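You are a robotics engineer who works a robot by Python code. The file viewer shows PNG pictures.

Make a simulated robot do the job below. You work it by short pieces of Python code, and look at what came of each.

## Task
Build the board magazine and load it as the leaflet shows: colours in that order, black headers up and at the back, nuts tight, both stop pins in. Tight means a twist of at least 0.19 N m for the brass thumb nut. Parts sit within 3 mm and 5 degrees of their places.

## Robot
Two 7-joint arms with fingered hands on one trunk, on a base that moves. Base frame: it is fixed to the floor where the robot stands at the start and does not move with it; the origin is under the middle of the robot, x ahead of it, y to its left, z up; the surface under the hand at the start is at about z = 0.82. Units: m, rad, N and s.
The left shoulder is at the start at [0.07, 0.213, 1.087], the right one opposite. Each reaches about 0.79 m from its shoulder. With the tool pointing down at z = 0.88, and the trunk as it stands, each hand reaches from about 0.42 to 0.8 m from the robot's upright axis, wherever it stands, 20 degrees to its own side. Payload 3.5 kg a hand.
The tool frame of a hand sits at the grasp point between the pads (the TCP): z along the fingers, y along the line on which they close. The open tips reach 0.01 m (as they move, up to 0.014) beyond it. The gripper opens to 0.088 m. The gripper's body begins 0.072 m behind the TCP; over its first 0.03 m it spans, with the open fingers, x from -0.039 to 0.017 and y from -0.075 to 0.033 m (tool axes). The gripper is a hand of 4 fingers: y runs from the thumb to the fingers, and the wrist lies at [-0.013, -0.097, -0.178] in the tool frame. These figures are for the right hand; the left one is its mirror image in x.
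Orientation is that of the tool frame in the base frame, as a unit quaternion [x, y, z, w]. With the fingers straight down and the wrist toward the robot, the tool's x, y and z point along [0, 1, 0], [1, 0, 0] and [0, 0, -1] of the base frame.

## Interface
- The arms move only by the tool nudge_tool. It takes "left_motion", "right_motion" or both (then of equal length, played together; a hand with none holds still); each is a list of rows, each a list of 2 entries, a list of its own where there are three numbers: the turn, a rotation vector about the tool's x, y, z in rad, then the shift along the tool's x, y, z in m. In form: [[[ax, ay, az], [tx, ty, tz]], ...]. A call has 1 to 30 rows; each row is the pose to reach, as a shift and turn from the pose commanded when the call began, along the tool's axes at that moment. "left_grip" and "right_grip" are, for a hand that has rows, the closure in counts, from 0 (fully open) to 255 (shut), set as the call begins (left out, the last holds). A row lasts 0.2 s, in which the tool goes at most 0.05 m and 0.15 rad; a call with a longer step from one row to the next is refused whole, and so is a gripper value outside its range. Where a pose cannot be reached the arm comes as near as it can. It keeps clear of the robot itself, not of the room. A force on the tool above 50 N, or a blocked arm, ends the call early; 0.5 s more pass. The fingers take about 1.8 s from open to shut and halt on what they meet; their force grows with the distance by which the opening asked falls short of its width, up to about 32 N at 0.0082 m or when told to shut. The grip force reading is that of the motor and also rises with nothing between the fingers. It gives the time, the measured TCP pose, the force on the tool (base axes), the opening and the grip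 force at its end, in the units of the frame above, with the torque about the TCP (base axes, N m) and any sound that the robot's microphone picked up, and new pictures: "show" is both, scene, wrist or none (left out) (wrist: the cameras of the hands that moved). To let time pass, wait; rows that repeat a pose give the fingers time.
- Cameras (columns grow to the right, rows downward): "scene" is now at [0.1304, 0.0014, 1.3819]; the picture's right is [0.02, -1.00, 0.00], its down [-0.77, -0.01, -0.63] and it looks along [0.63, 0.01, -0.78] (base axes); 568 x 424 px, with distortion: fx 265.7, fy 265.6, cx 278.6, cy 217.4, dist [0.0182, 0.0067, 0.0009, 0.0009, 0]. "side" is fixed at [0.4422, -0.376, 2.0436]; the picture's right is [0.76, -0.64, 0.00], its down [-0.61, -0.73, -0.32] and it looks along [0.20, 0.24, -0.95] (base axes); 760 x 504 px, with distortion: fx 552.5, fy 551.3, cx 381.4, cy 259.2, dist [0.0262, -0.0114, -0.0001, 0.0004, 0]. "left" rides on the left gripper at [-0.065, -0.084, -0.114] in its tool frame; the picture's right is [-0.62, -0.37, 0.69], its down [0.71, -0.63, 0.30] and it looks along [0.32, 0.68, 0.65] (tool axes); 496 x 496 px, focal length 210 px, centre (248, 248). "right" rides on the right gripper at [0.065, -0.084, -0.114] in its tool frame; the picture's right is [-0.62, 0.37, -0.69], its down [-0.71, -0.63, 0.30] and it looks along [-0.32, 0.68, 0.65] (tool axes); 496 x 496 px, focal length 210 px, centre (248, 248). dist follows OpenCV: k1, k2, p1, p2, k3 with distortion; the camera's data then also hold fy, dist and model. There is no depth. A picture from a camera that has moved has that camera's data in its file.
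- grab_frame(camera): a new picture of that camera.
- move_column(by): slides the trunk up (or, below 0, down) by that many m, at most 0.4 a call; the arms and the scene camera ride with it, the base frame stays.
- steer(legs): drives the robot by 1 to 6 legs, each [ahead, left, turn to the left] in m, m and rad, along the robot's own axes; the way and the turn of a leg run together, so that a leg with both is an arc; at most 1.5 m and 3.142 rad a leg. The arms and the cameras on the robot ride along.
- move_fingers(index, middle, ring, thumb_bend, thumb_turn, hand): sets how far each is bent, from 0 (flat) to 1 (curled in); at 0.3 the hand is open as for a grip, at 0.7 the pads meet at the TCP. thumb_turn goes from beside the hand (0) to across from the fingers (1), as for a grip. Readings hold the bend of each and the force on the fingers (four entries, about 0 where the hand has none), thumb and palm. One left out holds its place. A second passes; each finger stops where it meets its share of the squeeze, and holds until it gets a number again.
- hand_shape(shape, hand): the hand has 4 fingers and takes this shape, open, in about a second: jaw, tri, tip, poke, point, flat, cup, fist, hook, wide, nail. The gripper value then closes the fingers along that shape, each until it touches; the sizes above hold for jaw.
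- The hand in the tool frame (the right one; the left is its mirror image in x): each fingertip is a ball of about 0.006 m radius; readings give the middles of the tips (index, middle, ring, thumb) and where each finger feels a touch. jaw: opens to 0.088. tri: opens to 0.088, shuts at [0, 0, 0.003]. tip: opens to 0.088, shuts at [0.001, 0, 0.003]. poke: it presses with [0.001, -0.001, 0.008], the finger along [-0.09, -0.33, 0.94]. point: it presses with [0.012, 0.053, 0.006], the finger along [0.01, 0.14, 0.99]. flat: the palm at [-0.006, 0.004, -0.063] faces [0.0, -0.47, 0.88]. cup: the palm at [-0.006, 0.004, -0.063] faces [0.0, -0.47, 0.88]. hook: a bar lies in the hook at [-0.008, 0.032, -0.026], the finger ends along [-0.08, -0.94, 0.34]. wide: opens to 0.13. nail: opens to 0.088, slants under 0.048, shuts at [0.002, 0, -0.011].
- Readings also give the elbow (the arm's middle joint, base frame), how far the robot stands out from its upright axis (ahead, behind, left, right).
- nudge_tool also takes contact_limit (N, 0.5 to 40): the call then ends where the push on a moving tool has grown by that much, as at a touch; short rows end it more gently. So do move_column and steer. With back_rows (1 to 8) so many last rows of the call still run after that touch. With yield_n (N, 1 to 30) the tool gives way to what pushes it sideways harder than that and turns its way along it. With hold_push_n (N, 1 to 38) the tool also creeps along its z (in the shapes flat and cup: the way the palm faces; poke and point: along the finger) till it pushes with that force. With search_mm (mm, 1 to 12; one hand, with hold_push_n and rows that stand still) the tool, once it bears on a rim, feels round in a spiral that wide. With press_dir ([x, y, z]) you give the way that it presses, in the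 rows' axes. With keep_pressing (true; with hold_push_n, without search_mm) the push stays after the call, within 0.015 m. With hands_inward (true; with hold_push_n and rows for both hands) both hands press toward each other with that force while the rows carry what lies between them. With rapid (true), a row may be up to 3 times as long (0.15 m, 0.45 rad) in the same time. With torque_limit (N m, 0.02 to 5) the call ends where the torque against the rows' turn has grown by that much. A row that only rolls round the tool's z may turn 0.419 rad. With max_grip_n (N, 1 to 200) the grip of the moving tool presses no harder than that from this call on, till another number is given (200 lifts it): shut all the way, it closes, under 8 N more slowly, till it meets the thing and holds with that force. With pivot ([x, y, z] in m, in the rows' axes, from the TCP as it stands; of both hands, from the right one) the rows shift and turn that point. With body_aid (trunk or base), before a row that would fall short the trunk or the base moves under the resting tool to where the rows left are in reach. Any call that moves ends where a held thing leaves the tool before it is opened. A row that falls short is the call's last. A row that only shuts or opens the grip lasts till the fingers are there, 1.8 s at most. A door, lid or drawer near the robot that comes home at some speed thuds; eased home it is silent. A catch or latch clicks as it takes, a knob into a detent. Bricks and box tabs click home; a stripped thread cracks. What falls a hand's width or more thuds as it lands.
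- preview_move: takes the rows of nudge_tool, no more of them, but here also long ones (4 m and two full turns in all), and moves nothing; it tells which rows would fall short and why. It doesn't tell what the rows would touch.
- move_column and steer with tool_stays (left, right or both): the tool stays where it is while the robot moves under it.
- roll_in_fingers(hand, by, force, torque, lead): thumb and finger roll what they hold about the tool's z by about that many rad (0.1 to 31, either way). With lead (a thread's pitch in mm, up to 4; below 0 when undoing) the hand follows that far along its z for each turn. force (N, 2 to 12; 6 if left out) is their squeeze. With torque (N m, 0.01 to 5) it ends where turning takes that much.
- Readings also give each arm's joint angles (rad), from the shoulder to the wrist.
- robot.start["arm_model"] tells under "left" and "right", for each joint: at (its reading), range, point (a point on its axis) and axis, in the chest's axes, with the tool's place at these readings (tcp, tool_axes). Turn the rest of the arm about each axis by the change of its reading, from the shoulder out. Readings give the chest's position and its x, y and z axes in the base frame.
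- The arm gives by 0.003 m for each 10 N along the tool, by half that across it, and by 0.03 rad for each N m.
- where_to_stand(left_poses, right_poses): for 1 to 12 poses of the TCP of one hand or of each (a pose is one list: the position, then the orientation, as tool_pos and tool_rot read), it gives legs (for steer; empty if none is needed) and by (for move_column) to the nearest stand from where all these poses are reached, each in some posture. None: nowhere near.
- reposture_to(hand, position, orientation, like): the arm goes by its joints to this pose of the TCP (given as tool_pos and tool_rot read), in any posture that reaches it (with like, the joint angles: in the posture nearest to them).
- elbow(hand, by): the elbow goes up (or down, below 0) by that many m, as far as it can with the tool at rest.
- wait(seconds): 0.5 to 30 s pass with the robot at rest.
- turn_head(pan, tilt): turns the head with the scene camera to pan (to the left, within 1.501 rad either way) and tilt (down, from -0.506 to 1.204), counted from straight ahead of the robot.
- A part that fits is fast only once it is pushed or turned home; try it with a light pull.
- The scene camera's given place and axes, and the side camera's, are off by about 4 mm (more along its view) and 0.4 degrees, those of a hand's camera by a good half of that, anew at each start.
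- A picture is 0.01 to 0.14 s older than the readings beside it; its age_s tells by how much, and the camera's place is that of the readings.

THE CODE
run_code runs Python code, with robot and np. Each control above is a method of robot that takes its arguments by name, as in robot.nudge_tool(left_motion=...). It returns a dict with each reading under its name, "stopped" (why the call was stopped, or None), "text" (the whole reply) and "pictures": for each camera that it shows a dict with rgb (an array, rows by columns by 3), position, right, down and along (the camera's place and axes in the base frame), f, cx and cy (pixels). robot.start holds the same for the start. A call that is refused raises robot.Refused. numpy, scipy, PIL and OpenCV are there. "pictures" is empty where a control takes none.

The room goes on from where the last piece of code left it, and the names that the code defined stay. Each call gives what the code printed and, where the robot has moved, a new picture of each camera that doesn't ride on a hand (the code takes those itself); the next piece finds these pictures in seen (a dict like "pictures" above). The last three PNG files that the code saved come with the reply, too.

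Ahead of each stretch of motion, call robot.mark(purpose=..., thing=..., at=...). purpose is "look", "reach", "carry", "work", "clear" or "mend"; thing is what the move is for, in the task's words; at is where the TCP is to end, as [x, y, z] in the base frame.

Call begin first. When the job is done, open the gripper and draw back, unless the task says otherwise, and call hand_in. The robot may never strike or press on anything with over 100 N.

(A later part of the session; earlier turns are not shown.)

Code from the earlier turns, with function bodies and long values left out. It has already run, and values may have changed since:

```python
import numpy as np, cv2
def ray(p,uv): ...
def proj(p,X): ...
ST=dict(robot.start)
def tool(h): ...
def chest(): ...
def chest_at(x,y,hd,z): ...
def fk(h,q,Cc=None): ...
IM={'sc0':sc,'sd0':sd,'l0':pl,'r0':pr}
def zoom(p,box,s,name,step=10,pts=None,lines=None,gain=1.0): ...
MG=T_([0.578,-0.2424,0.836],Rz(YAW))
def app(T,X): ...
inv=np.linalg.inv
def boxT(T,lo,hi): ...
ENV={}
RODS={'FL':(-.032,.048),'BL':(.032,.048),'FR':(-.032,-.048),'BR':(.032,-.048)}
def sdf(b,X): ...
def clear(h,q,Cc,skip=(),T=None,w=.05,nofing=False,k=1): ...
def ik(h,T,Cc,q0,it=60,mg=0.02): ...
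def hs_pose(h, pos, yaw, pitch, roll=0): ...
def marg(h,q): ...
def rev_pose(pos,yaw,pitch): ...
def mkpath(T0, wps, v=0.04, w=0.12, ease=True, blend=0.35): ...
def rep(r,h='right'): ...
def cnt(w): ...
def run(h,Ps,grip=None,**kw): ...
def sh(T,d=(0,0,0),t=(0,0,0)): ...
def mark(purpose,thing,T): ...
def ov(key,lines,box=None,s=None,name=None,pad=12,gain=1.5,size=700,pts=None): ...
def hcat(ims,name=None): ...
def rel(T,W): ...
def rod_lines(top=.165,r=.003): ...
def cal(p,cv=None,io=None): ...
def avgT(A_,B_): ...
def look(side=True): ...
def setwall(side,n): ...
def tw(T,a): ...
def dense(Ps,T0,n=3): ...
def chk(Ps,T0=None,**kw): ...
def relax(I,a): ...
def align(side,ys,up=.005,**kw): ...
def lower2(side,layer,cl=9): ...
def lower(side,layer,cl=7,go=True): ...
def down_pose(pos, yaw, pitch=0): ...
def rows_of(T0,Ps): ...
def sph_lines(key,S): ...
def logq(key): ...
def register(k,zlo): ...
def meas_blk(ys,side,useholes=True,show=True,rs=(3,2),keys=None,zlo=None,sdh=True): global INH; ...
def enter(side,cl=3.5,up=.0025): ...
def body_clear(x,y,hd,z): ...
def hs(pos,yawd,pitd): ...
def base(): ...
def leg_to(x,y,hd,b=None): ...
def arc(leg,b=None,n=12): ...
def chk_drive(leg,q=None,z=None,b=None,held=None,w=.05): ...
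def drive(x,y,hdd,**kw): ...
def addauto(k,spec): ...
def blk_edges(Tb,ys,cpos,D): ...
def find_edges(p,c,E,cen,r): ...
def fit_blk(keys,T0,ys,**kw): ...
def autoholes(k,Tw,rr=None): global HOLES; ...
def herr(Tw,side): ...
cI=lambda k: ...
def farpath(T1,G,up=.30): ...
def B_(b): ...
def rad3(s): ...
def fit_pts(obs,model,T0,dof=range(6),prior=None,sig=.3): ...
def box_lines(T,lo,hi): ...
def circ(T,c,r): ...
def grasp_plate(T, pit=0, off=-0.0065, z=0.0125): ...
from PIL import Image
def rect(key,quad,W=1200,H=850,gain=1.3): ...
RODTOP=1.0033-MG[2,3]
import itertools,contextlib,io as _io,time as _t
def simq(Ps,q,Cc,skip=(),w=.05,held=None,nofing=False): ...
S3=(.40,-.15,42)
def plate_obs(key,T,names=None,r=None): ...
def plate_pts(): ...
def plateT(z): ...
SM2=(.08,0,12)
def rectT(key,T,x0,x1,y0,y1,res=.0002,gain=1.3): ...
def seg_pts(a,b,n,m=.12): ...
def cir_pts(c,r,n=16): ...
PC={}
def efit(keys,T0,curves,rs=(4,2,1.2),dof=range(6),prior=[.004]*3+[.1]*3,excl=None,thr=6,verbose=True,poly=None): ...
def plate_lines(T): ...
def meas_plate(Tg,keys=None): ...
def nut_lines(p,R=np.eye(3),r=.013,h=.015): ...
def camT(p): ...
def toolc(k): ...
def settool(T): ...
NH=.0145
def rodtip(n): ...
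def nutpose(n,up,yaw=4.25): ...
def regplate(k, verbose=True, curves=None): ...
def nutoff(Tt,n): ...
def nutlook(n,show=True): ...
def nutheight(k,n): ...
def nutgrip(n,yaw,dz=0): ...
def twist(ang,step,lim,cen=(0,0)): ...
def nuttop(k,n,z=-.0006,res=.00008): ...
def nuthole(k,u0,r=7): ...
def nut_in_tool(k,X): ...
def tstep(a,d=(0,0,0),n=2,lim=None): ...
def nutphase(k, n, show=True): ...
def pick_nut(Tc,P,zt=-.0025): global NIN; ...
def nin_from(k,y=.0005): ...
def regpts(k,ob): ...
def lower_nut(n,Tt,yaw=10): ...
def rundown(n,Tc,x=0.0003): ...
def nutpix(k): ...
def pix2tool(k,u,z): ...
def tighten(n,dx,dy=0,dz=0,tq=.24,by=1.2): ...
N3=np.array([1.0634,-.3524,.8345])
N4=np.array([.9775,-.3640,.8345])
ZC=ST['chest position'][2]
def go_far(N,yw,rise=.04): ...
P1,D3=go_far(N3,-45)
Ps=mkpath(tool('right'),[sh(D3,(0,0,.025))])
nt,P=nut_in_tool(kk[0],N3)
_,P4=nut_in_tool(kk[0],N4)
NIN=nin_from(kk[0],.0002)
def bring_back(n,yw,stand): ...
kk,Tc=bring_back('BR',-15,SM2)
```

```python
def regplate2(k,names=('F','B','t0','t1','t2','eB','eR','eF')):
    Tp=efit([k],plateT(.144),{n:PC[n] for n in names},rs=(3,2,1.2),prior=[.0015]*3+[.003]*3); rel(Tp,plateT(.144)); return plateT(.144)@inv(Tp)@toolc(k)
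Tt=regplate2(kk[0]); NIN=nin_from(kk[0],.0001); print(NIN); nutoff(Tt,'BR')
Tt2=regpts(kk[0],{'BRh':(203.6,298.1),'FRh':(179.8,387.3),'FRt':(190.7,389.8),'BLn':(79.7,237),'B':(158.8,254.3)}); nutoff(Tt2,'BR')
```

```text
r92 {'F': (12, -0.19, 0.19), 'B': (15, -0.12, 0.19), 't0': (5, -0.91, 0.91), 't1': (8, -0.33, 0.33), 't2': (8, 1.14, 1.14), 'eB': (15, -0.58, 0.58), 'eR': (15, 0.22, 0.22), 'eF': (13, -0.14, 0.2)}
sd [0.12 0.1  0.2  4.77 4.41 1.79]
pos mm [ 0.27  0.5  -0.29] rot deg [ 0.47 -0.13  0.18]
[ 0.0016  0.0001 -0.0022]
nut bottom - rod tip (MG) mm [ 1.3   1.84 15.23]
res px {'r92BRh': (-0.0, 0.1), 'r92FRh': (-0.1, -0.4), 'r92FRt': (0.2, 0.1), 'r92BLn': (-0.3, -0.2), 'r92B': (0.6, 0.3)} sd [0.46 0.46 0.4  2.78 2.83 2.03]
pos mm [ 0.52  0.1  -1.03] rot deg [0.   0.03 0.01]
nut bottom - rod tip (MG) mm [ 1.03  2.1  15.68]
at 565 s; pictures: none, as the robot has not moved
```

```python
Tt[:3,3]=(Tt[:3,3]+Tt2[:3,3])/2; NIN[0]=.0012
kk,Tc=lower_nut('BR',Tt,-15); nutheight(kk[0],'BR'); print(app(inv(Tc),rodtip('BR')))
```

```text
t 568.4 stopped: None | pos [0.6141, -0.2918, 1.0025] F [-1.7, 0.3, 1.8] M [0.0, -0.02, 0.02] w 0.0195 ff 10.4
  q [2.361, 0.19, -0.435, 2.082, -0.15, 0.375, 0.059] elbow [0.4173, -0.2183, 1.4523] chest [0.0831, 0.0032, 1.2677] fingers [8.8, 0.0, 0.0, 0.1, 9.6, 0.1]
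  extra {'right_touch': [[0.0005, 0.0115, 0.0035], None, None, [-0.0001, -0.0115, 0.0017]], "right joints allow a turn about the tool's z of": [3.84, -3.665]}
  err mm [ 1.0886 -0.9053  0.356 ] deg [ 0.1396 -0.1819  0.2071]
hole px [237.68 286.57] expected [237.13 286.81]
nut bottom - rod tip (MG) mm [  0.14   0.19 -14.13]
r93 box (190, 250, 270, 330) s 9
nut top over rod tip mm 1.0 (miss 0.3 px)
[ 0.0011  0.     -0.0018]
at 568 s; pictures: scene, side, a.png
```

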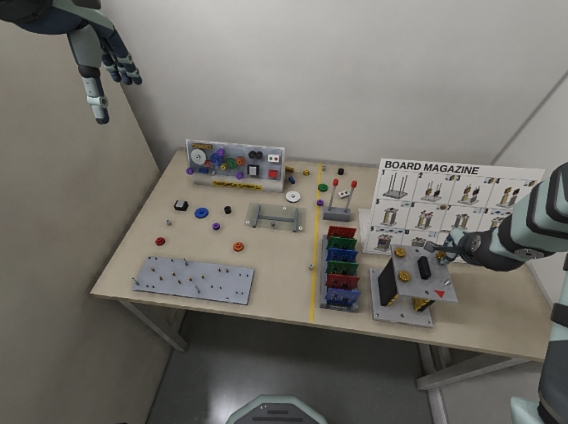

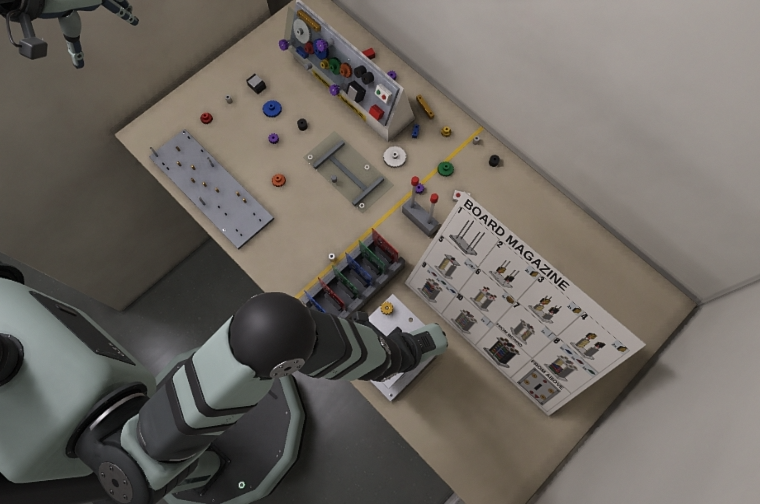

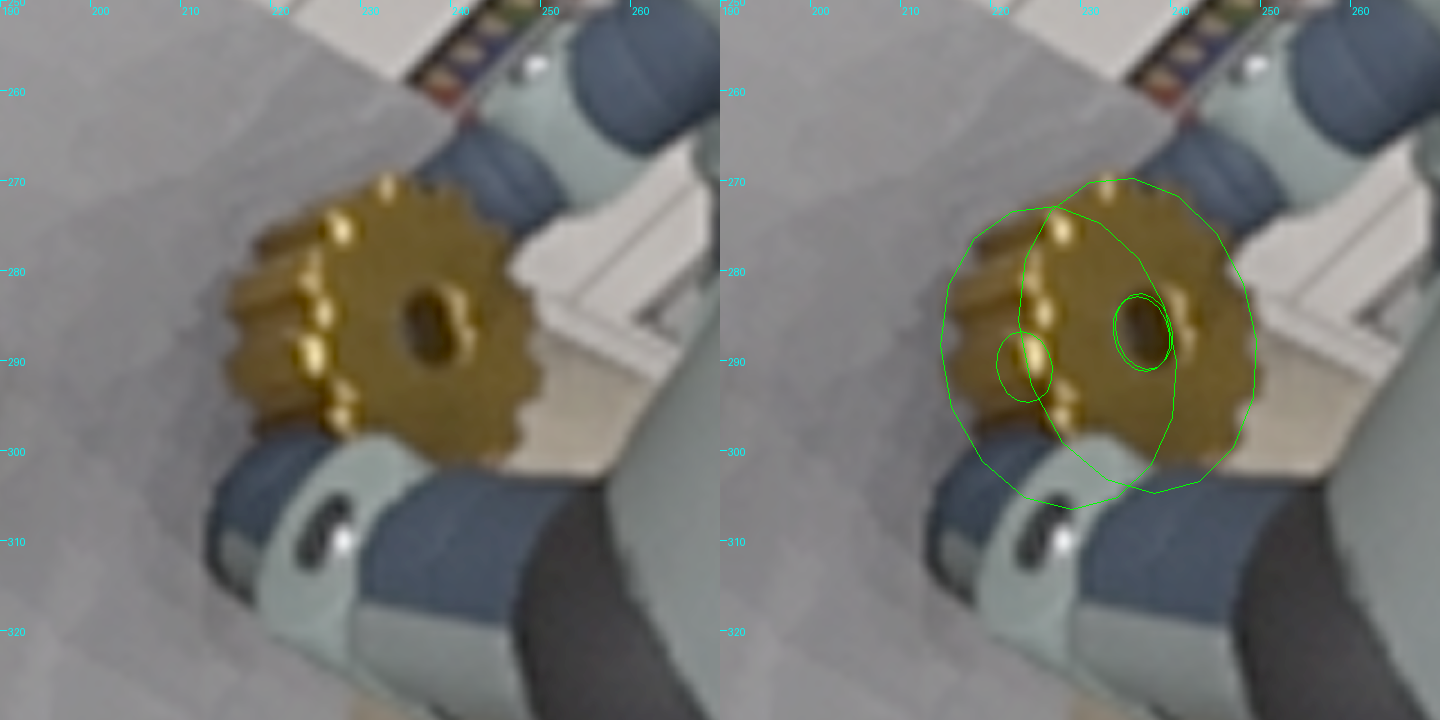

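```python
def rolldown(n):
    mark('work','brass thumb nut',sh(tool('right'),(0,0,-.004)))
    r=rep(robot.roll_in_fingers(hand='right',by=31,force=7,torque=.05,lead=1.1)); print(r['right_fingertips'])
    kk=look(); Tc=toolc(kk[0]); R=Tc[:3,:3]; print('yaw',np.degrees(np.arctan2(R[1,1],R[0,1])),'rod in tool',app(inv(Tc),rodtip(n)))
    ov(kk[0],nut_lines(rodtip(n)-[0,0,.0006],r=.0125,h=.01),box=(195,250,275,330),s=7,name='a.png'); return kk,Tc
kk,Tc=rolldown('BR')
```

```text
t 621.9 stopped: the twist at the wrist rose to the torque asked for | pos [0.6135, -0.2917, 0.9986] F [0.5, 0.3, -0.4] M [0.01, -0.01, 0.0] w 0.0287 ff 0.1
  q [2.351, 0.194, -0.431, 2.08, -0.148, 0.384, 0.061] elbow [0.4201, -0.2197, 1.4498] chest [0.0836, 0.0029, 1.2676] fingers [0.1, 0.0, 0.0, 0.1, 0.1, 0.1]
  extra {'fingers rolled': 20.228, 'strokes': 27}
[[0.0009, 0.0198, 0.0043], [-0.007, -0.002, -0.0437], [-0.0212, -0.0052, -0.0502], [0.0002, -0.0212, 0.0021]]
yaw -14.889487779345366 rod in tool [ 0.001  -0.0005 -0.0044]
r94 box (195, 250, 275, 330) s 7
at 622 s; pictures: scene, side, a.png
```

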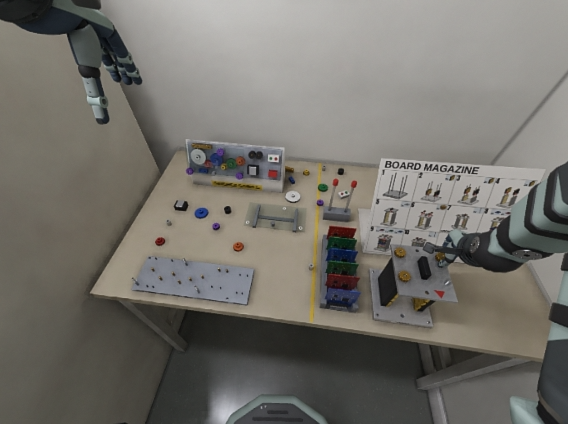

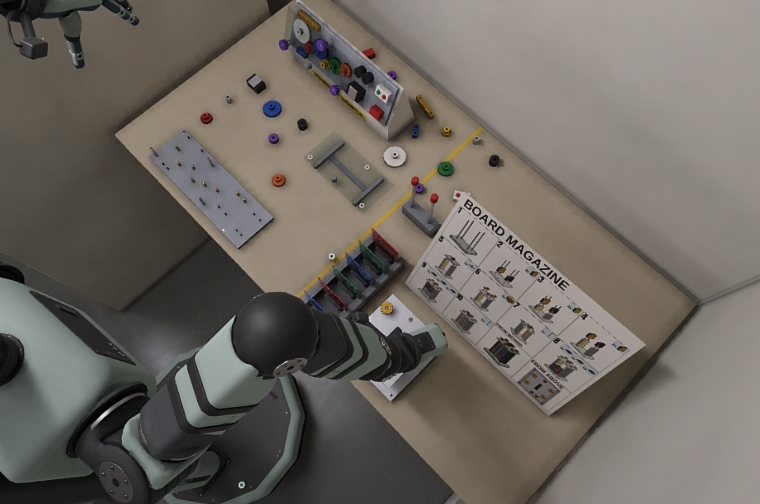

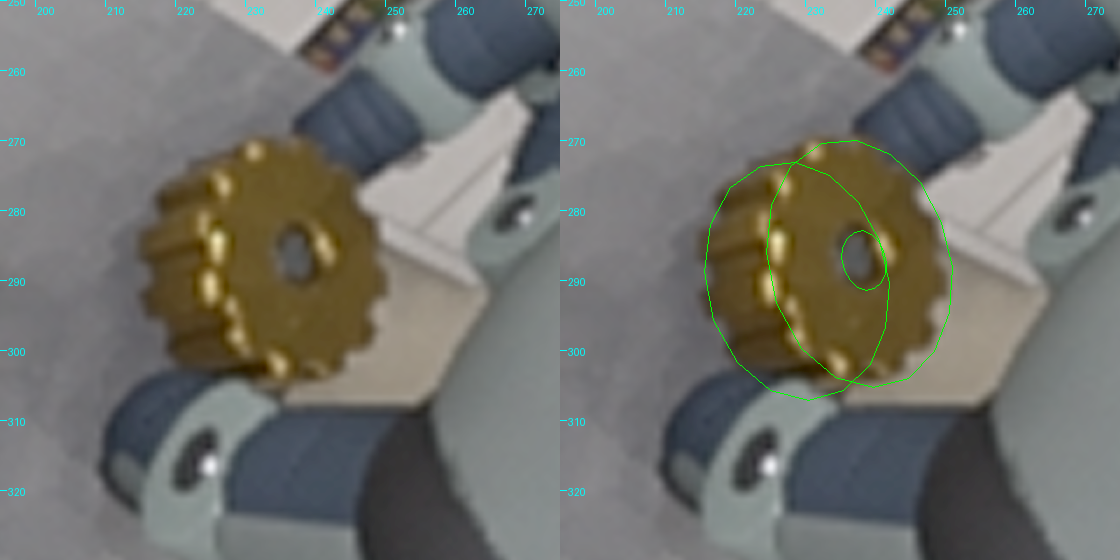

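```python
PHASE={'BR':nutphase(kk[0],'BR')}
ENV['nutBR']=boxT(MG,[.032-.0125,-.048-.0125,.152],[.032+.0125,-.048+.0125,.167])
N4=np.array([.9777,-.3626,.8345]); settool(Tc)
P1,D4=go_far(N4,-93)
mark('reach','brass thumb nut',D4)
run('right',P1,grip=cnt(.04))
drive(*S3)
Ps=mkpath(tool('right'),[sh(D4,(.02,0,.2)),sh(D4,(0.004,0,.08)),sh(D4,(0,0,.025))]); qq=chk(Ps,w=.045); chk([D4],Ps[-1],q=qq,w=.04)
kk=look(); nut_in_tool(kk[0],N4)
Image.fromarray(IM[kk[0]]['rgb']).save('b.png')
```

```text
nut seen off by mm [-0.31  1.43  0.  ]
r94 ribs, phase deg [(12, np.float64(11.1), np.float64(131.1)), (13, np.float64(6.2), np.float64(108.6))]
51 rows; ik err 0.0002; margin 0.31; q [ 2.59  0.11 -0.75  1.94  0.47 -0.71  1.34] elbow [ 0.368 -0.212  1.504] 
   [(0.004, 'nutBR', 'finger', 0), (0.007, 'plate', 'finger', 0), (0.015, 'rodBR', 'finger', 0), (0.015, 'stackR', 'finger', 0), (0.028, 'handle', 'finger', 0), (0.035, 'rodFR', 'finger', 3)]
drive [ 0.222 -0.283  0.548] [(0.041, 'column'), (0.051, 'leaflet', 'finger'), (0.123, 'chest', 'upper'), (0.163, 'head', 'upper', 'L')] end tcp [ 0.9732 -0.366   1.1475]
t 625.8 stopped: None | pos [0.4625, -0.4795, 1.1453] F [0.4, -0.3, 0.3] M [0.01, -0.01, 0.0] w 0.0396 ff 0.0
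  q [2.597, 0.117, -0.75, 1.944, 0.469, -0.7, 1.332] elbow [0.3666, -0.215, 1.5053] chest [0.0832, 0.0026, 1.2676] fingers [0.0, 0.0, 0.0, 0.0, 0.0, 0.0]
  extra {"right joints allow a turn about the tool's z of": [2.618, -3.84]}
  err mm [ 0.5727 -0.846  -1.2   ] deg [ 0.2945 -0.2111  0.2117]
t 628.7 stopped: None | pos [0.9847, -0.3594, 1.1451] F [-0.1, 0.3, 0.5] M [0.02, -0.01, 0.01] w 0.0396 ff 0.2
  q [2.595, 0.119, -0.749, 1.944, 0.471, -0.702, 1.337] elbow [0.7587, -0.1852, 1.5037] chest [0.4085, -0.1464, 1.268] fingers [0.0, 0.0, 0.0, 0.0, 0.1, 0.0]
  base [0.4059, -0.1453, 0.741] 42.456172619194
27 rows; ik err 0.0002; margin 0.39; q [ 1.81  0.46 -0.35  1.67  0.4  -0.27  1.74] elbow [ 0.888 -0.187  1.302] 
   [(0.028, 'table', 'finger', 26), (0.035, 'leafstand', 'finger', 26), (0.048, 'leaflet', 'fore', 26), (0.066, 'wallB', 'cam', 11), (0.126, 'chest', 'upper', 0), (0.15, 'head', 'upper', 0)]
3 rows; ik err 0.0002; margin 0.87; q [ 1.72  0.47 -0.31  1.59  0.4  -0.27  1.76] elbow [ 0.89  -0.187  1.278] 
   [(0.003, 'table', 'finger', 2), (0.029, 'leafstand', 'finger', 1), (0.04, 'leaflet', 'fore', 2), (0.083, 'wallB', 'cam', 0), (0.154, 'pin2', 'fore', 2)]
nut seen off by mm [ 1.5  -0.61  0.  ]
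at 629 s; pictures: scene, side, b.png
```

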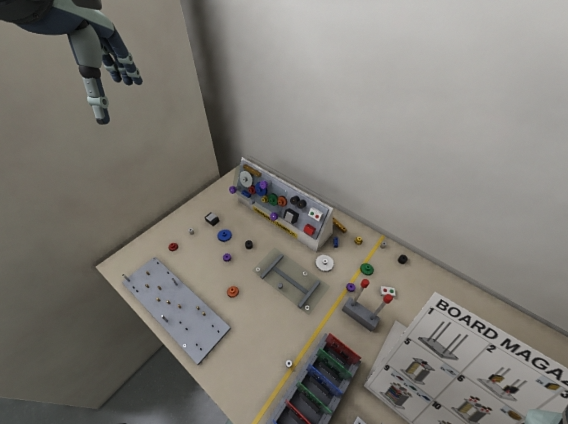

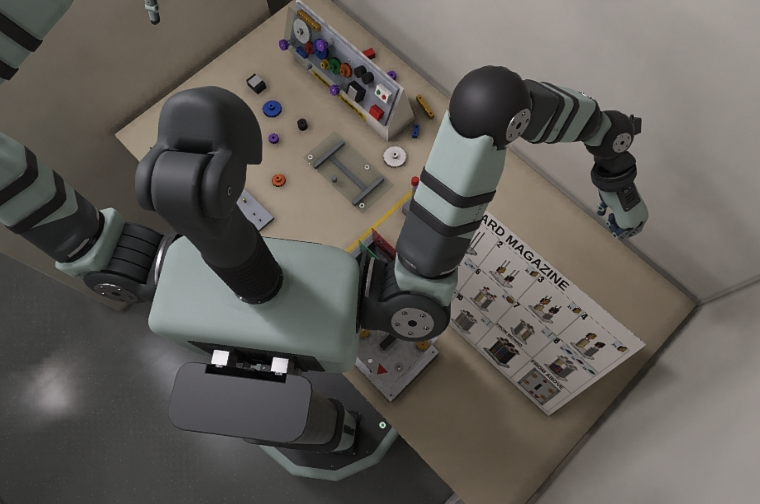

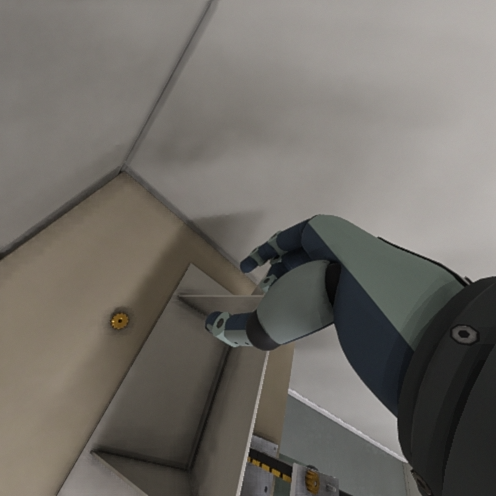

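```python
r=run('right',Ps)
kk=look(); Tc=toolc(kk[0]); nt,P=nut_in_tool(kk[0],N4); print(nt)
im0=ov(kk[0],nut_lines(P,r=.0125,h=.01),size=400,pad=25,name='b.png')
if not r['stopped'] and np.hypot(*nt[:2])<.006:
    kk=pick_nut(Tc,P); NIN=nin_from(kk[0],.0002); print(NIN)
```

```text
t 630.9 stopped: None | pos [0.9763, -0.3629, 0.8555] F [-0.2, -0.8, 0.7] M [0.0, 0.01, -0.02] w 0.0396 ff 0.1
  q [1.82, 0.48, -0.34, 1.679, 0.419, -0.253, 1.728] elbow [0.8865, -0.1927, 1.3057] chest [0.4076, -0.1457, 1.2673] fingers [0.1, 0.1, 0.1, 0.1, 0.1, 0.1]
  extra {"right joints allow a turn about the tool's z of": [2.443, -4.887]}
  err mm [-1.4 -0.3 -1. ] deg [ 0.229  -0.006   0.0213]
nut seen off by mm [-0.06 -0.96  0.  ]
[0.0027 0.     0.0218]
r96 box (170, 250, 253, 333) s 4
t 632.3 stopped: None | pos [0.9811, -0.3629, 0.8325] F [-0.3, -0.5, 1.0] M [0.0, 0.03, 0.02] w 0.0396 ff 0.1
  q [1.724, 0.487, -0.302, 1.585, 0.414, -0.279, 1.735] elbow [0.8903, -0.1924, 1.28] chest [0.4078, -0.1456, 1.2673] fingers [0.0, 0.0, 0.1, 0.0, 0.0, 0.1]
  extra {"right joints allow a turn about the tool's z of": [2.443, -5.236]}
  err mm [3.4636 0.6588 0.5   ] deg [-0.2233  0.2348 -0.1036]
t 634.0 stopped: None | pos [0.981, -0.3628, 0.8325] F [-0.6, 0.6, 0.1] M [0.01, -0.02, 0.01] w 0.02 ff 4.7
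  q [1.726, 0.487, -0.302, 1.587, 0.414, -0.278, 1.735] elbow [0.8903, -0.1924, 1.28] chest [0.4077, -0.1457, 1.2673] fingers [8.4, 0.1, 0.0, 0.0, 8.2, 0.0]
  extra {'left_mean force': [0.28, -0.02, 0.0], 'right_mean force': [0.09, -0.04, 0.17], 'right_touch': [[-0.0001, 0.0112, 0.0028], None, None, [-0.001, -0.0127, 0.002]], "right joints allow a turn about the tool's z of": [2.443, -5.236]}
nut seen off by mm [0.69 1.93 0.  ]
NIN [-0.0023 -0.0009 -0.0021] [0.0005, 0.0149, 0.0028] [0.0001, -0.0168, 0.0023]
r97 box (202, 258, 266, 325) s 5
[-0.0032  0.0002 -0.0005]
at 634 s; pictures: scene, side, b.png, a.png
```

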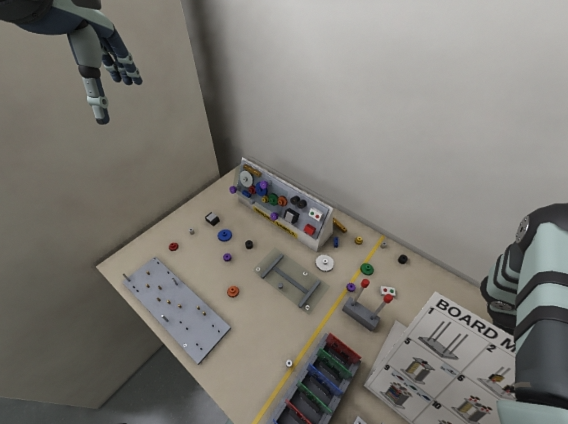

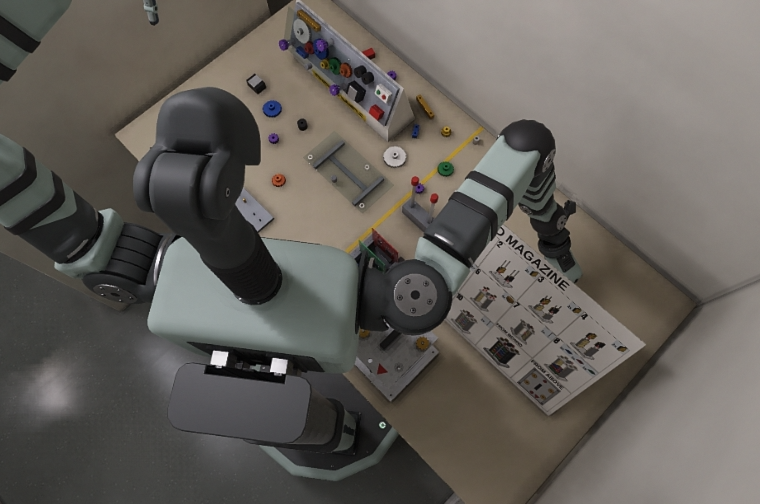

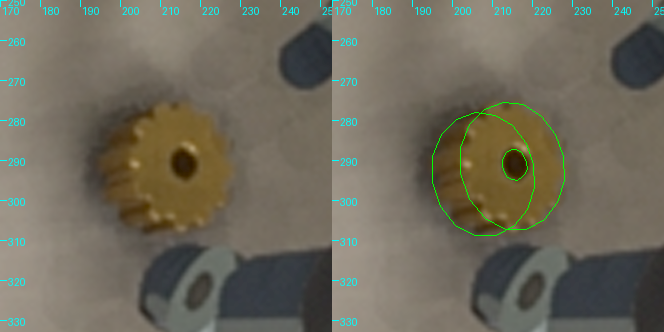

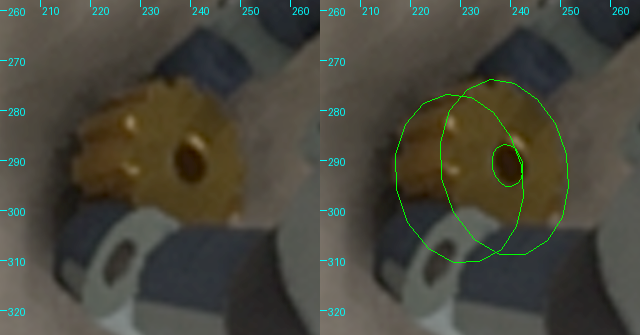

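```python
def pix2toolx(k,u,x):
    o,v=ray(cal(IM[k]),u); Tc=toolc(k); o=app(inv(Tc),o); v=Tc[:3,:3].T@v; return o+v*(x-o[0])/v[0]
for nm,u,x in[('middle collar',(265.5,281),-.001),('middle low',(259,286),-.006),('index collar',(250,256),.008),('thumb collar',(225,316),.009)]: print(nm,pix2toolx('r86',u,x))
zoom(IM['r86'],(200,200,360,350),6,'a.png',gain=1.6)
c=[(k,np.linalg.norm(np.array(p['position'])-p['tool'][:3,3])) for k,p in IM.items() if k[:2]=='sc' and int(k[2:])>=60]
ims=[]
for k in('sc67','sc69','sc80','sc92'):
    u=proj(cal(IM[k]),toolc('r'+k[2:])[:3,3])[0]; ims.append(zoom(IM[k],(int(u[0]-20),int(u[1]-45),int(u[0]+45),int(u[1]+15)),7,None,gain=1.3))
hcat(ims,'b.png')
```

```text
middle collar [-0.001   0.0009 -0.0271]
middle low [-0.006   0.0037 -0.016 ]
index collar [ 0.008   0.0233 -0.0093]
thumb collar [ 0.009  -0.0318 -0.019 ]
at 634 s; pictures: a.png, b.png
```

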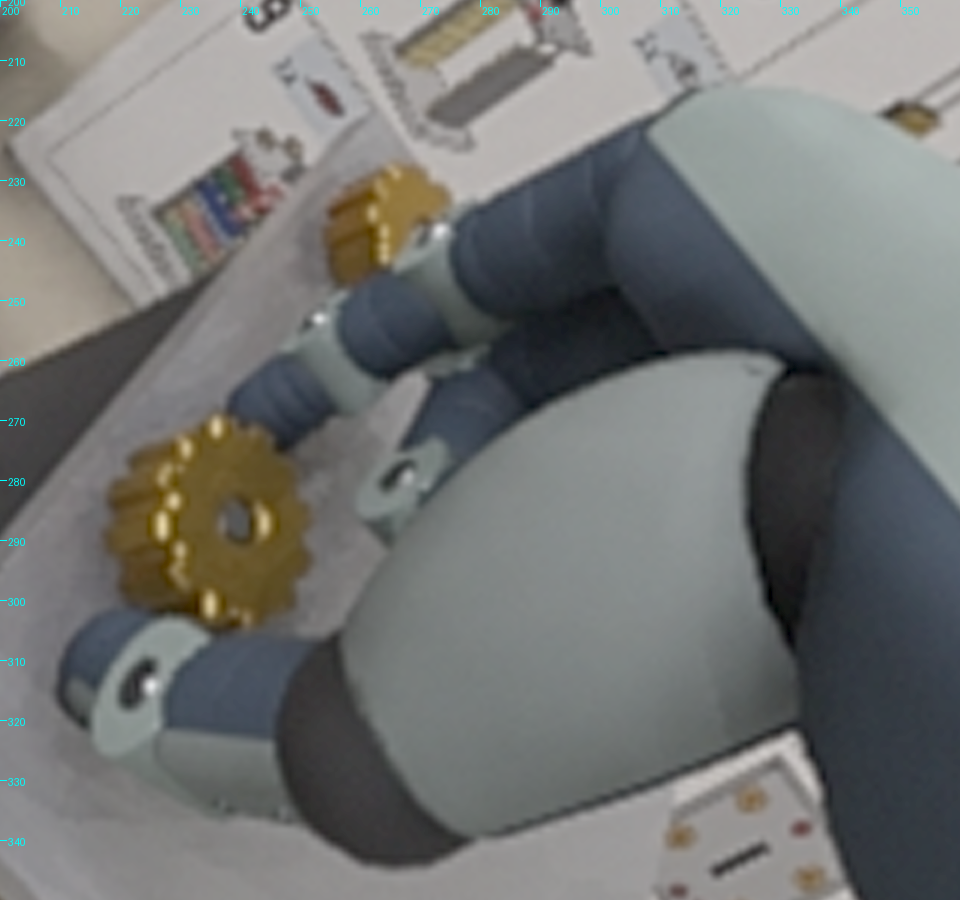

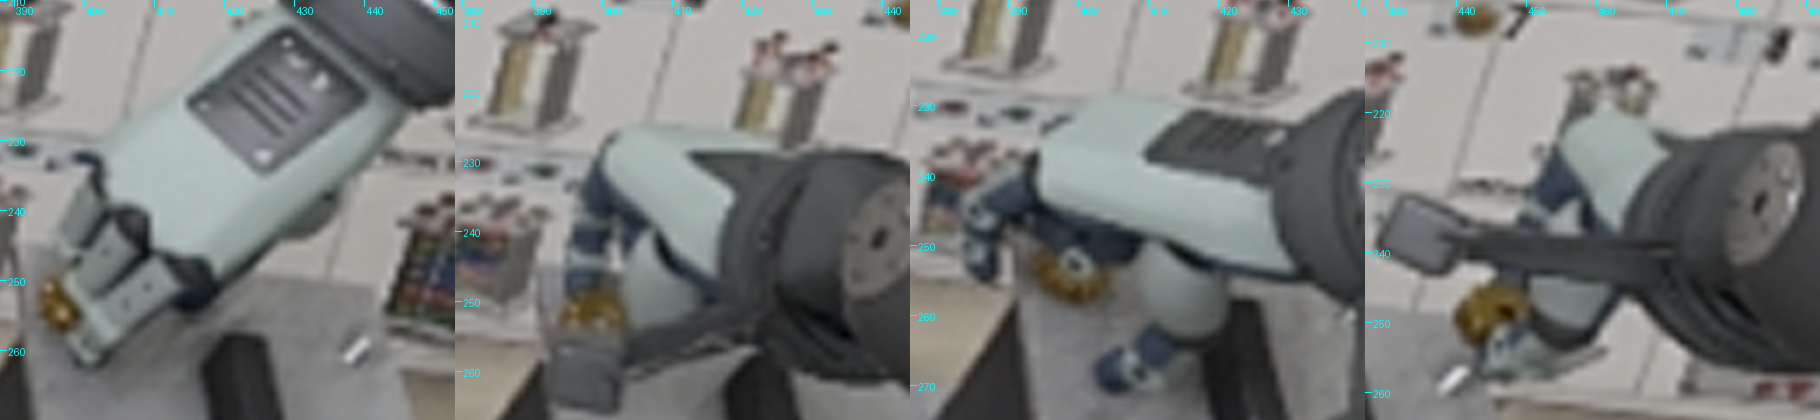

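```python
def tip_spheres(w=.024):
    h=w/2
    return np.array([[0,h+.005,.002,.006],[.001,h+.009,-.010,.0075],[.002,h/2+.02,-.028,.008],[.004,.025,-.05,.011],[.004,.015,-.07,.014],
      [0,-h-.005,.002,.0072],[0,-h-.009,-.009,.0095],[0,-h/2-.018,-.028,.011],[-.002,-.028,-.052,.018],
      [-.008,-.002,-.042,.006],[-.008,.003,-.027,.0075],[-.009,.018,-.029,.008],[-.011,.024,-.05,.01],
      [-.021,-.005,-.048,.006],[-.023,0,-.033,.0075],[-.025,.017,-.035,.008],[-.028,.022,-.055,.01],[-.026,.012,-.078,.013],[-.022,-.02,-.09,.017]])
def tilt_pose(n,psi,beta,mode,h=.0095):
    T=(hs_pose('right',[0,0,0],np.radians(psi),np.radians(beta)) if mode=='nat' else rev_pose([0,0,0],np.radians(psi),np.radians(beta)))
    T[:3,3]=app(MG,[*RODS[n],.152+h])-T[:3,:3]@np.array([0,0,.0023]); return T
ENV['nutFR']=boxT(MG,[-.032-.0125,-.048-.0125,.152],[-.032+.0125,-.048+.0125,.167])
def fclear(T,skip,w=.04):
    S=tip_spheres(w); X=app(T,S[:,:3]); o=[]
    for n in('plate','handle','nutFL','nutBL','nutFR','nutBR'):
        if n in skip: continue
        d=sdf(ENV[n],X)-S[:,3]
        if n=='plate': d=d[[2,3,4]+list(range(7,len(S)))]
        o.append((round(float(d.min()),3),n))
    return min(o)
def bestq(T,Cc,seeds):
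    o=[]
    for q0 in seeds:
        q,e=ik('right',T,Cc,q0,60,.01)
        if e<1e-3: o.append((marg('right',q),q))
    return max(o,key=lambda a:a[0]) if o else (None,None)
seeds=[np.array(s) for s in([2.3,.3,-.3,2.1,0,.3,0],[1.5,.8,.3,1.8,.5,0,1.5],[1.5,.8,-.3,1.8,-.5,0,-1.5],[1.0,1.0,0,2.0,0,0,0],[2,.2,.3,1.9,1,.2,2])]
Cc=chest_at(*rad3(SM2),ZC); t0=_t.time()
for n in('BR','FR','FL','BL'):
    for mode in('nat','rev'):
        line=[]
        for psi in range(-120,151,30):
            T=tilt_pose(n,psi,58,mode); fc=fclear(T,('nut'+n,))
            if fc[0]<.002: continue
            m,q=bestq(T,Cc,seeds)
            if q is None: continue
            cl=clear('right',q,Cc,skip=('plate','nut'+n,'rod'+n,'stackL','stackR'),nofing=True)
            line.append(f"\n    psi {psi} fc {fc} marg {m:.2f} q {q.round(1)} {cl}")
        print(n,mode,''.join(line))
print(_t.time()-t0)
```

```text
BR nat 
    psi 60 fc (0.006, 'nutFR') marg 0.56 q [ 2.3  1.1 -0.5  1.9 -0.9  0.3 -0.3] (0.019, 'nutFR', 'hand')
    psi 90 fc (0.012, 'nutFR') marg 0.76 q [ 2.2  1.3 -0.1  1.5 -0.7 -0.5 -0.3] (0.039, 'nutFR', 'hand')
    psi 120 fc (0.011, 'plate') marg 0.80 q [ 1.4  1.2  0.8  1.  -0.6 -1.2 -0.4] (0.06, 'nutFR', 'hand')
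BR rev 
    psi -60 fc (0.005, 'handle') marg 0.24 q [ 1.9 -0.2 -0.2  2.2  0.9  1.   0.1] (0.005, 'handle', 'hand')
    psi 0 fc (0.002, 'handle') marg 0.30 q [ 2.2  0.9 -0.5  1.9 -1.1  0.  -2.7] (0.013, 'nutFR', 'hand')
    psi 30 fc (0.008, 'nutFR') marg 0.20 q [ 2.   1.  -0.3  1.4 -1.3 -0.6 -2.6] (0.014, 'nutFR', 'hand')
    psi 60 fc (0.007, 'nutFR') marg 0.45 q [ 1.7  1.1  0.8  1.   0.6 -1.6  2.3] (0.029, 'nutFR', 'hand')
FR nat 
    psi 30 fc (0.002, 'plate') marg 0.15 q [ 2.6  1.7 -0.6  2.4 -1.2  0.9 -1.1] (0.064, 'handle', 'hand')
    psi 60 fc (0.014, 'plate') marg 0.40 q [ 2.5  1.2 -0.8  2.1 -1.   0.3 -0.5] (0.078, 'handle', 'hand')
    psi 90 fc (0.016, 'nutBR') marg 0.52 q [ 2.4  1.2 -0.6  1.7 -0.9 -0.4 -0.4] (0.058, 'nutBR', 'hand')
    psi 120 fc (0.01, 'nutBR') marg 0.91 q [ 1.9  1.3  0.2  1.3 -0.6 -1.1 -0.6] (0.034, 'nutBR', 'hand')
FR rev 
    psi -30 fc (0.003, 'handle') marg 0.10 q [ 1.8  0.2 -0.3  2.4  1.1  1.9  0. ] (0.039, 'handle', 'hand')
    psi 0 fc (0.011, 'handle') marg 0.17 q [ 2.4  2.3  0.8  2.1  0.8 -0.1  2.8] (0.058, 'handle', 'hand')
    psi 30 fc (0.016, 'plate') marg 0.48 q [ 2.4  1.9  0.6  1.7  0.9 -0.7  2.5] (0.072, 'handle', 'hand')
    psi 60 fc (0.016, 'plate') marg 0.63 q [ 1.9  1.3  0.6  1.3  0.8 -1.4  2.2] (0.067, 'nutBR', 'hand')
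    psi 90 fc (0.014, 'nutBR') marg 0.10 q [ 1.8  0.7  0.1  0.9  0.6 -1.9  1.8] (0.045, 'nutBR', 'hand')
    psi 150 fc (0.007, 'nutBR') marg 0.01 q [ 1.5  0.1 -0.6  0.7  0.4 -2.   1. ] (0.012, 'nutBR', 'hand')
FL nat 
    psi -120 fc (0.006, 'nutBL') marg 0.10 q [ 1.7  0.  -0.1  0.9 -0.3 -1.9 -1.9] (0.019, 'nutBL', 'hand')
    psi -90 fc (0.012, 'nutBL') marg 0.01 q [ 1.7 -0.4 -0.6  1.2 -0.6 -1.6 -2. ] (0.038, 'nutBL', 'hand')
    psi -60 fc (0.011, 'plate') marg 0.03 q [ 1.8 -0.4  0.2  1.5  1.4 -0.8  2.8] (0.06, 'nutBL', 'hand')
    psi -30 fc (0.002, 'plate') marg 0.05 q [ 1.9 -0.3  0.4  1.9  1.4 -0.2  3. ] (0.078, 'handle', 'hand')
FL rev 
    psi -120 fc (0.007, 'nutBL') marg 0.01 q [ 1.9 -0.4  0.2  1.7  1.2 -0.5  0.3] (0.029, 'nutBL', 'hand')
    psi -90 fc (0.014, 'nutBL') marg 0.05 q [ 2.  -0.4  0.3  2.1  1.3  0.1  0.4] (0.051, 'nutBL', 'hand')
    psi -60 fc (0.015, 'plate') marg 0.12 q [ 1.8  0.7  0.4  2.4 -0.7  1.8 -2.3] (0.073, 'nutBL', 'hand')
    psi -30 fc (0.015, 'plate') marg 0.03 q [ 1.9  0.5  0.3  2.5  1.2  1.7 -0.6] (0.07, 'handle', 'hand')
    psi 0 fc (0.011, 'handle') marg 0.11 q [2.6 2.4 0.5 2.3 0.8 0.2 2.9] (0.053, 'handle', 'hand')
    psi 30 fc (0.002, 'handle') marg 0.15 q [ 2.2  1.8  0.5  2.   0.4 -0.5  2.8] (0.033, 'handle', 'hand')
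    psi 120 fc (0.003, 'handle') marg 0.06 q [ 1.7  0.3 -0.   1.   0.6 -1.9  1.5] (0.005, 'handle', 'hand')
BL nat 
    psi -90 fc (0.016, 'nutFL') marg 0.12 q [ 1.6 -0.2 -0.5  0.7 -0.4 -1.9 -2.1] (0.058, 'nutFL', 'hand')
    psi 150 fc (0.002, 'plate') marg 0.45 q [ 1.4  0.8  0.9  0.8 -0.4 -1.6 -0.6] (0.031, 'nutBR', 'hand')
BL rev 
    psi -120 fc (0.018, 'plate') marg 0.04 q [ 1.8 -0.4  0.1  1.3  1.3 -0.5  0. ] (0.063, 'brd3', 'cam')
    psi -90 fc (0.014, 'nutFL') marg 0.03 q [ 2.  -0.4  0.2  1.8  1.1  0.1  0.2] (0.045, 'nutFL', 'hand')
    psi -60 fc (0.007, 'nutFL') marg 0.06 q [ 2.  -0.3  0.1  2.2  1.1  0.7  0.3] (0.023, 'nutFL', 'hand')
    psi -30 fc (0.007, 'nutFL') marg 0.15 q [ 2.   0.8  0.   2.3 -1.1  1.  -2.9] (0.012, 'nutFL', 'hand')
    psi 0 fc (0.004, 'handle') marg 0.18 q [ 2.1  0.8 -0.3  2.1 -1.   0.3 -2.8] (0.013, 'nutFL', 'hand')
    psi 60 fc (0.003, 'handle') marg 0.50 q [ 1.6  1.2  1.1  1.3  0.6 -1.2  2.5] (0.006, 'handle', 'hand')
8.506085395812988
at 634 s; pictures: none, as the robot has not moved
```

```python
def arc_poses(n,p0,p1,beta,mode,k=5): return [tilt_pose(n,p,beta,mode) for p in np.linspace(p0,p1,k)]
def above(T,z=.03): return sh(T,(0,0,z))
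PLAN={'FR':(105,65,'nat'),'BR':(110,70,'nat'),'BL':(-70,-110,'rev'),'FL':(-60,-100,'rev')}
q_now=np.array(ST['right_joint angles']); T_now=tool('right')
qup=simq(mkpath(T_now,[sh(T_now,(0,0,.32))]),q_now,chest())[0]
for s in [(.08,0,12),(.06,.04,15),(.05,.06,20),(.08,.06,12),(.06,.08,15),(.04,.05,25),(.06,.1,5)]:
    Cc=chest_at(*rad3(s),ZC); Tb=fk('right',qup,Cc)[0]; H=nutpose('FR',-.011,-20)
    q,e,m,w=simq(mkpath(Tb,[above(H,.05),H]),qup,Cc); o=[('place',round(e,3),round(m,2))]; Tl=H
    for n in('FR','BR','BL','FL'):
        p0,p1,md=PLAN[n]; A=arc_poses(n,p0,p1,58,md)
        q,e,m,w=simq(mkpath(Tl,[above(Tl),above(A[0]),A[0]]),q,Cc); q0=q; q,e2,m2,w2=simq(A,q,Cc)
        o.append((n,round(max(e,e2),3),round(m,2),round(m2,2))); Tl=A[-1]
    print(s,o,q.round(2),body_clear(*rad3(s),ZC)[0])
```

```text
(0.08, 0, 12) [('place', np.float64(0.0), 0.14), ('FR', np.float64(0.0), 0.18, 0.22), ('BR', np.float64(0.0), 0.2, 0.34), ('BL', np.float64(0.0), 0.01, 0.01), ('FL', np.float64(0.005), 0.0, 0.0)] [ 1.95 -0.29  0.37  1.92  1.37 -0.06  0.36] (0.164, 'head', 'upper')
(0.06, 0.04, 15) [('place', np.float64(0.0), 0.22), ('FR', np.float64(0.0), 0.17, 0.22), ('BR', np.float64(0.0), 0.21, 0.69), ('BL', np.float64(0.0), 0.0, 0.0), ('FL', np.float64(0.0), 0.0, 0.0)] [ 1.96 -0.19  0.21  1.98  1.26  0.04  0.36] (0.157, 'wallL', 'upper')
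(0.05, 0.06, 20) [('place', np.float64(0.0), 0.24), ('FR', np.float64(0.0), 0.0, 0.0), ('BR', np.float64(0.033), 0.0, 0.0), ('BL', np.float64(0.0), 0.0, 0.0), ('FL', np.float64(0.0), 0.0, 0.0)] [ 1.97 -0.14  0.05  2.06  1.13  0.09  0.42] (0.132, 'wallL', 'upper')
(0.08, 0.06, 12) [('place', np.float64(0.0), 0.21), ('FR', np.float64(0.0), 0.18, 0.23), ('BR', np.float64(0.0), 0.22, 0.7), ('BL', np.float64(0.0), 0.0, 0.0), ('FL', np.float64(0.004), 0.0, 0.0)] [ 1.98 -0.26  0.18  2.05  1.21  0.06  0.42] (0.143, 'wallL', 'upper')
(0.06, 0.08, 15) [('place', np.float64(0.0), 0.27), ('FR', np.float64(0.0), 0.12, 0.16), ('BR', np.float64(0.0), 0.28, 0.62), ('BL', np.float64(0.0), 0.0, 0.0), ('FL', np.float64(0.0), 0.0, 0.0)] [ 1.97 -0.19  0.07  2.04  1.13  0.11  0.39] (0.117, 'wallL', 'upper')
(0.04, 0.05, 25) [('place', np.float64(0.0), 0.19), ('FR', np.float64(0.0), 0.0, 0.0), ('BR', np.float64(0.006), 0.0, 0.0), ('BL', np.float64(0.0), 0.0, 0.0), ('FL', np.float64(0.0), 0.0, 0.0)] [ 1.97 -0.09 -0.01  2.08  1.09  0.09  0.45] (0.14, 'wallL', 'upper')
(0.06, 0.1, 5) [('place', np.float64(0.0), 0.33), ('FR', np.float64(0.0), 0.44, 0.37), ('BR', np.float64(0.004), 0.23, 0.23), ('BL', np.float64(0.0), 0.0, 0.0), ('FL', np.float64(0.0), 0.0, 0.0)] [ 1.9  -0.02  0.4   1.85  1.46  0.27  0.14] (0.114, 'wallL', 'upper')
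at 634 s; pictures: none, as the robot has not moved
```

```python
SN=(.055,.045,14)
NIN=nin_from(kk[0],-.0006); print(NIN)
del ENV['nutFR']
kk,Tc=bring_back('FR',-25,SN)
```

```text
[-0.0026 -0.0006 -0.0016]
30 rows; ik err 0.0002; margin 0.35; q [ 2.61  0.12 -0.74  1.94  0.52 -0.72  1.3 ] elbow [ 0.76  -0.187  1.507] 
   [(0.033, 'leafstand', 'finger', 0), (0.044, 'leaflet', 'fore', 0), (0.08, 'wallB', 'cam', 0), (0.126, 'chest', 'upper', 29), (0.146, 'head', 'upper', 29), (0.158, 'pin2', 'fore', 0)]
drive [-0.221  0.337 -0.497] [(0.034, 'column'), (0.054, 'leaflet', 'held'), (0.057, 'leaflet', 'finger'), (0.082, 'wallB', 'cam'), (0.126, 'chest', 'upper')] end tcp [ 0.4554 -0.4188  1.1535]
t 636.6 stopped: None | pos [0.9788, -0.3616, 1.1521] F [-0.1, 0.3, -0.2] M [0.03, 0.02, 0.01] w 0.0187 ff 4.4
  q [2.618, 0.113, -0.745, 1.951, 0.504, -0.714, 1.307] elbow [0.7545, -0.1865, 1.5063] chest [0.4075, -0.1455, 1.2668] fingers [4.3, 0.1, 0.0, 0.0, 4.2, 0.0]
  extra {'right_touch': [[0.0005, 0.0108, 0.0028], None, None, [-0.0009, -0.0121, 0.0031]], "right joints allow a turn about the tool's z of": [2.618, -3.84]}
  err mm [-1.7411  1.089  -0.3302] deg [-0.0972 -0.0348 -0.0002]
t 639.7 stopped: None | pos [0.4568, -0.4224, 1.1515] F [0.0, 0.0, -0.9] M [0.0, -0.02, -0.01] w 0.0195 ff 4.2
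  q [2.621, 0.113, -0.744, 1.953, 0.504, -0.709, 1.312] elbow [0.3454, -0.1593, 1.5115] chest [0.0566, 0.0402, 1.2663] fingers [3.8, 0.0, 0.1, 0.0, 3.8, 0.1]
  extra {'right_touch': [[-0.0001, 0.0116, 0.0028], None, None, [-0.0007, -0.0134, 0.0033]]}
  base [0.0552, 0.0382, 0.241] 13.80828286265284
48 rows; ik err 0.0002; margin 0.27; q [ 2.54  0.28 -0.56  2.23 -0.05  0.37  0.1 ] elbow [ 0.368 -0.2    1.484] 
   [(0.016, 'rodFR*', 'held', 47), (0.023, 'rodFR', 'finger', 47), (0.031, 'plate*', 'held', 47), (0.034, 'nutBR', 'finger', 47), (0.035, 'handle', 'finger', 47), (0.035, 'plate', 'finger', 47)]
t 643.4 stopped: None | pos [0.5514, -0.2921, 1.0318] F [-0.4, 0.1, -0.5] M [-0.03, 0.0, -0.03] w 0.0202 ff 4.3
  q [2.555, 0.279, -0.562, 2.239, -0.045, 0.377, 0.094] elbow [0.3658, -0.1985, 1.4882] chest [0.0576, 0.0398, 1.2661] fingers [3.9, 0.1, 0.1, 0.1, 3.6, 0.1]
  extra {'right_touch': [[-0.0003, 0.0105, 0.003], None, None, [0.0002, -0.0128, 0.002]], "right joints allow a turn about the tool's z of": [3.84, -4.014]}
  err mm [ 0.1814  0.3549 -0.3825] deg [0.1316 0.2197 0.1883]
[-0.0028  0.0002  0.0008]
nut bottom - rod tip (MG) mm [ 0.1   0.95 15.38]
r98 box (60, 215, 330, 480) s 3
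r98 box (190, 255, 260, 325) s 9
at 643 s; pictures: scene, side, a.png, b.png
```

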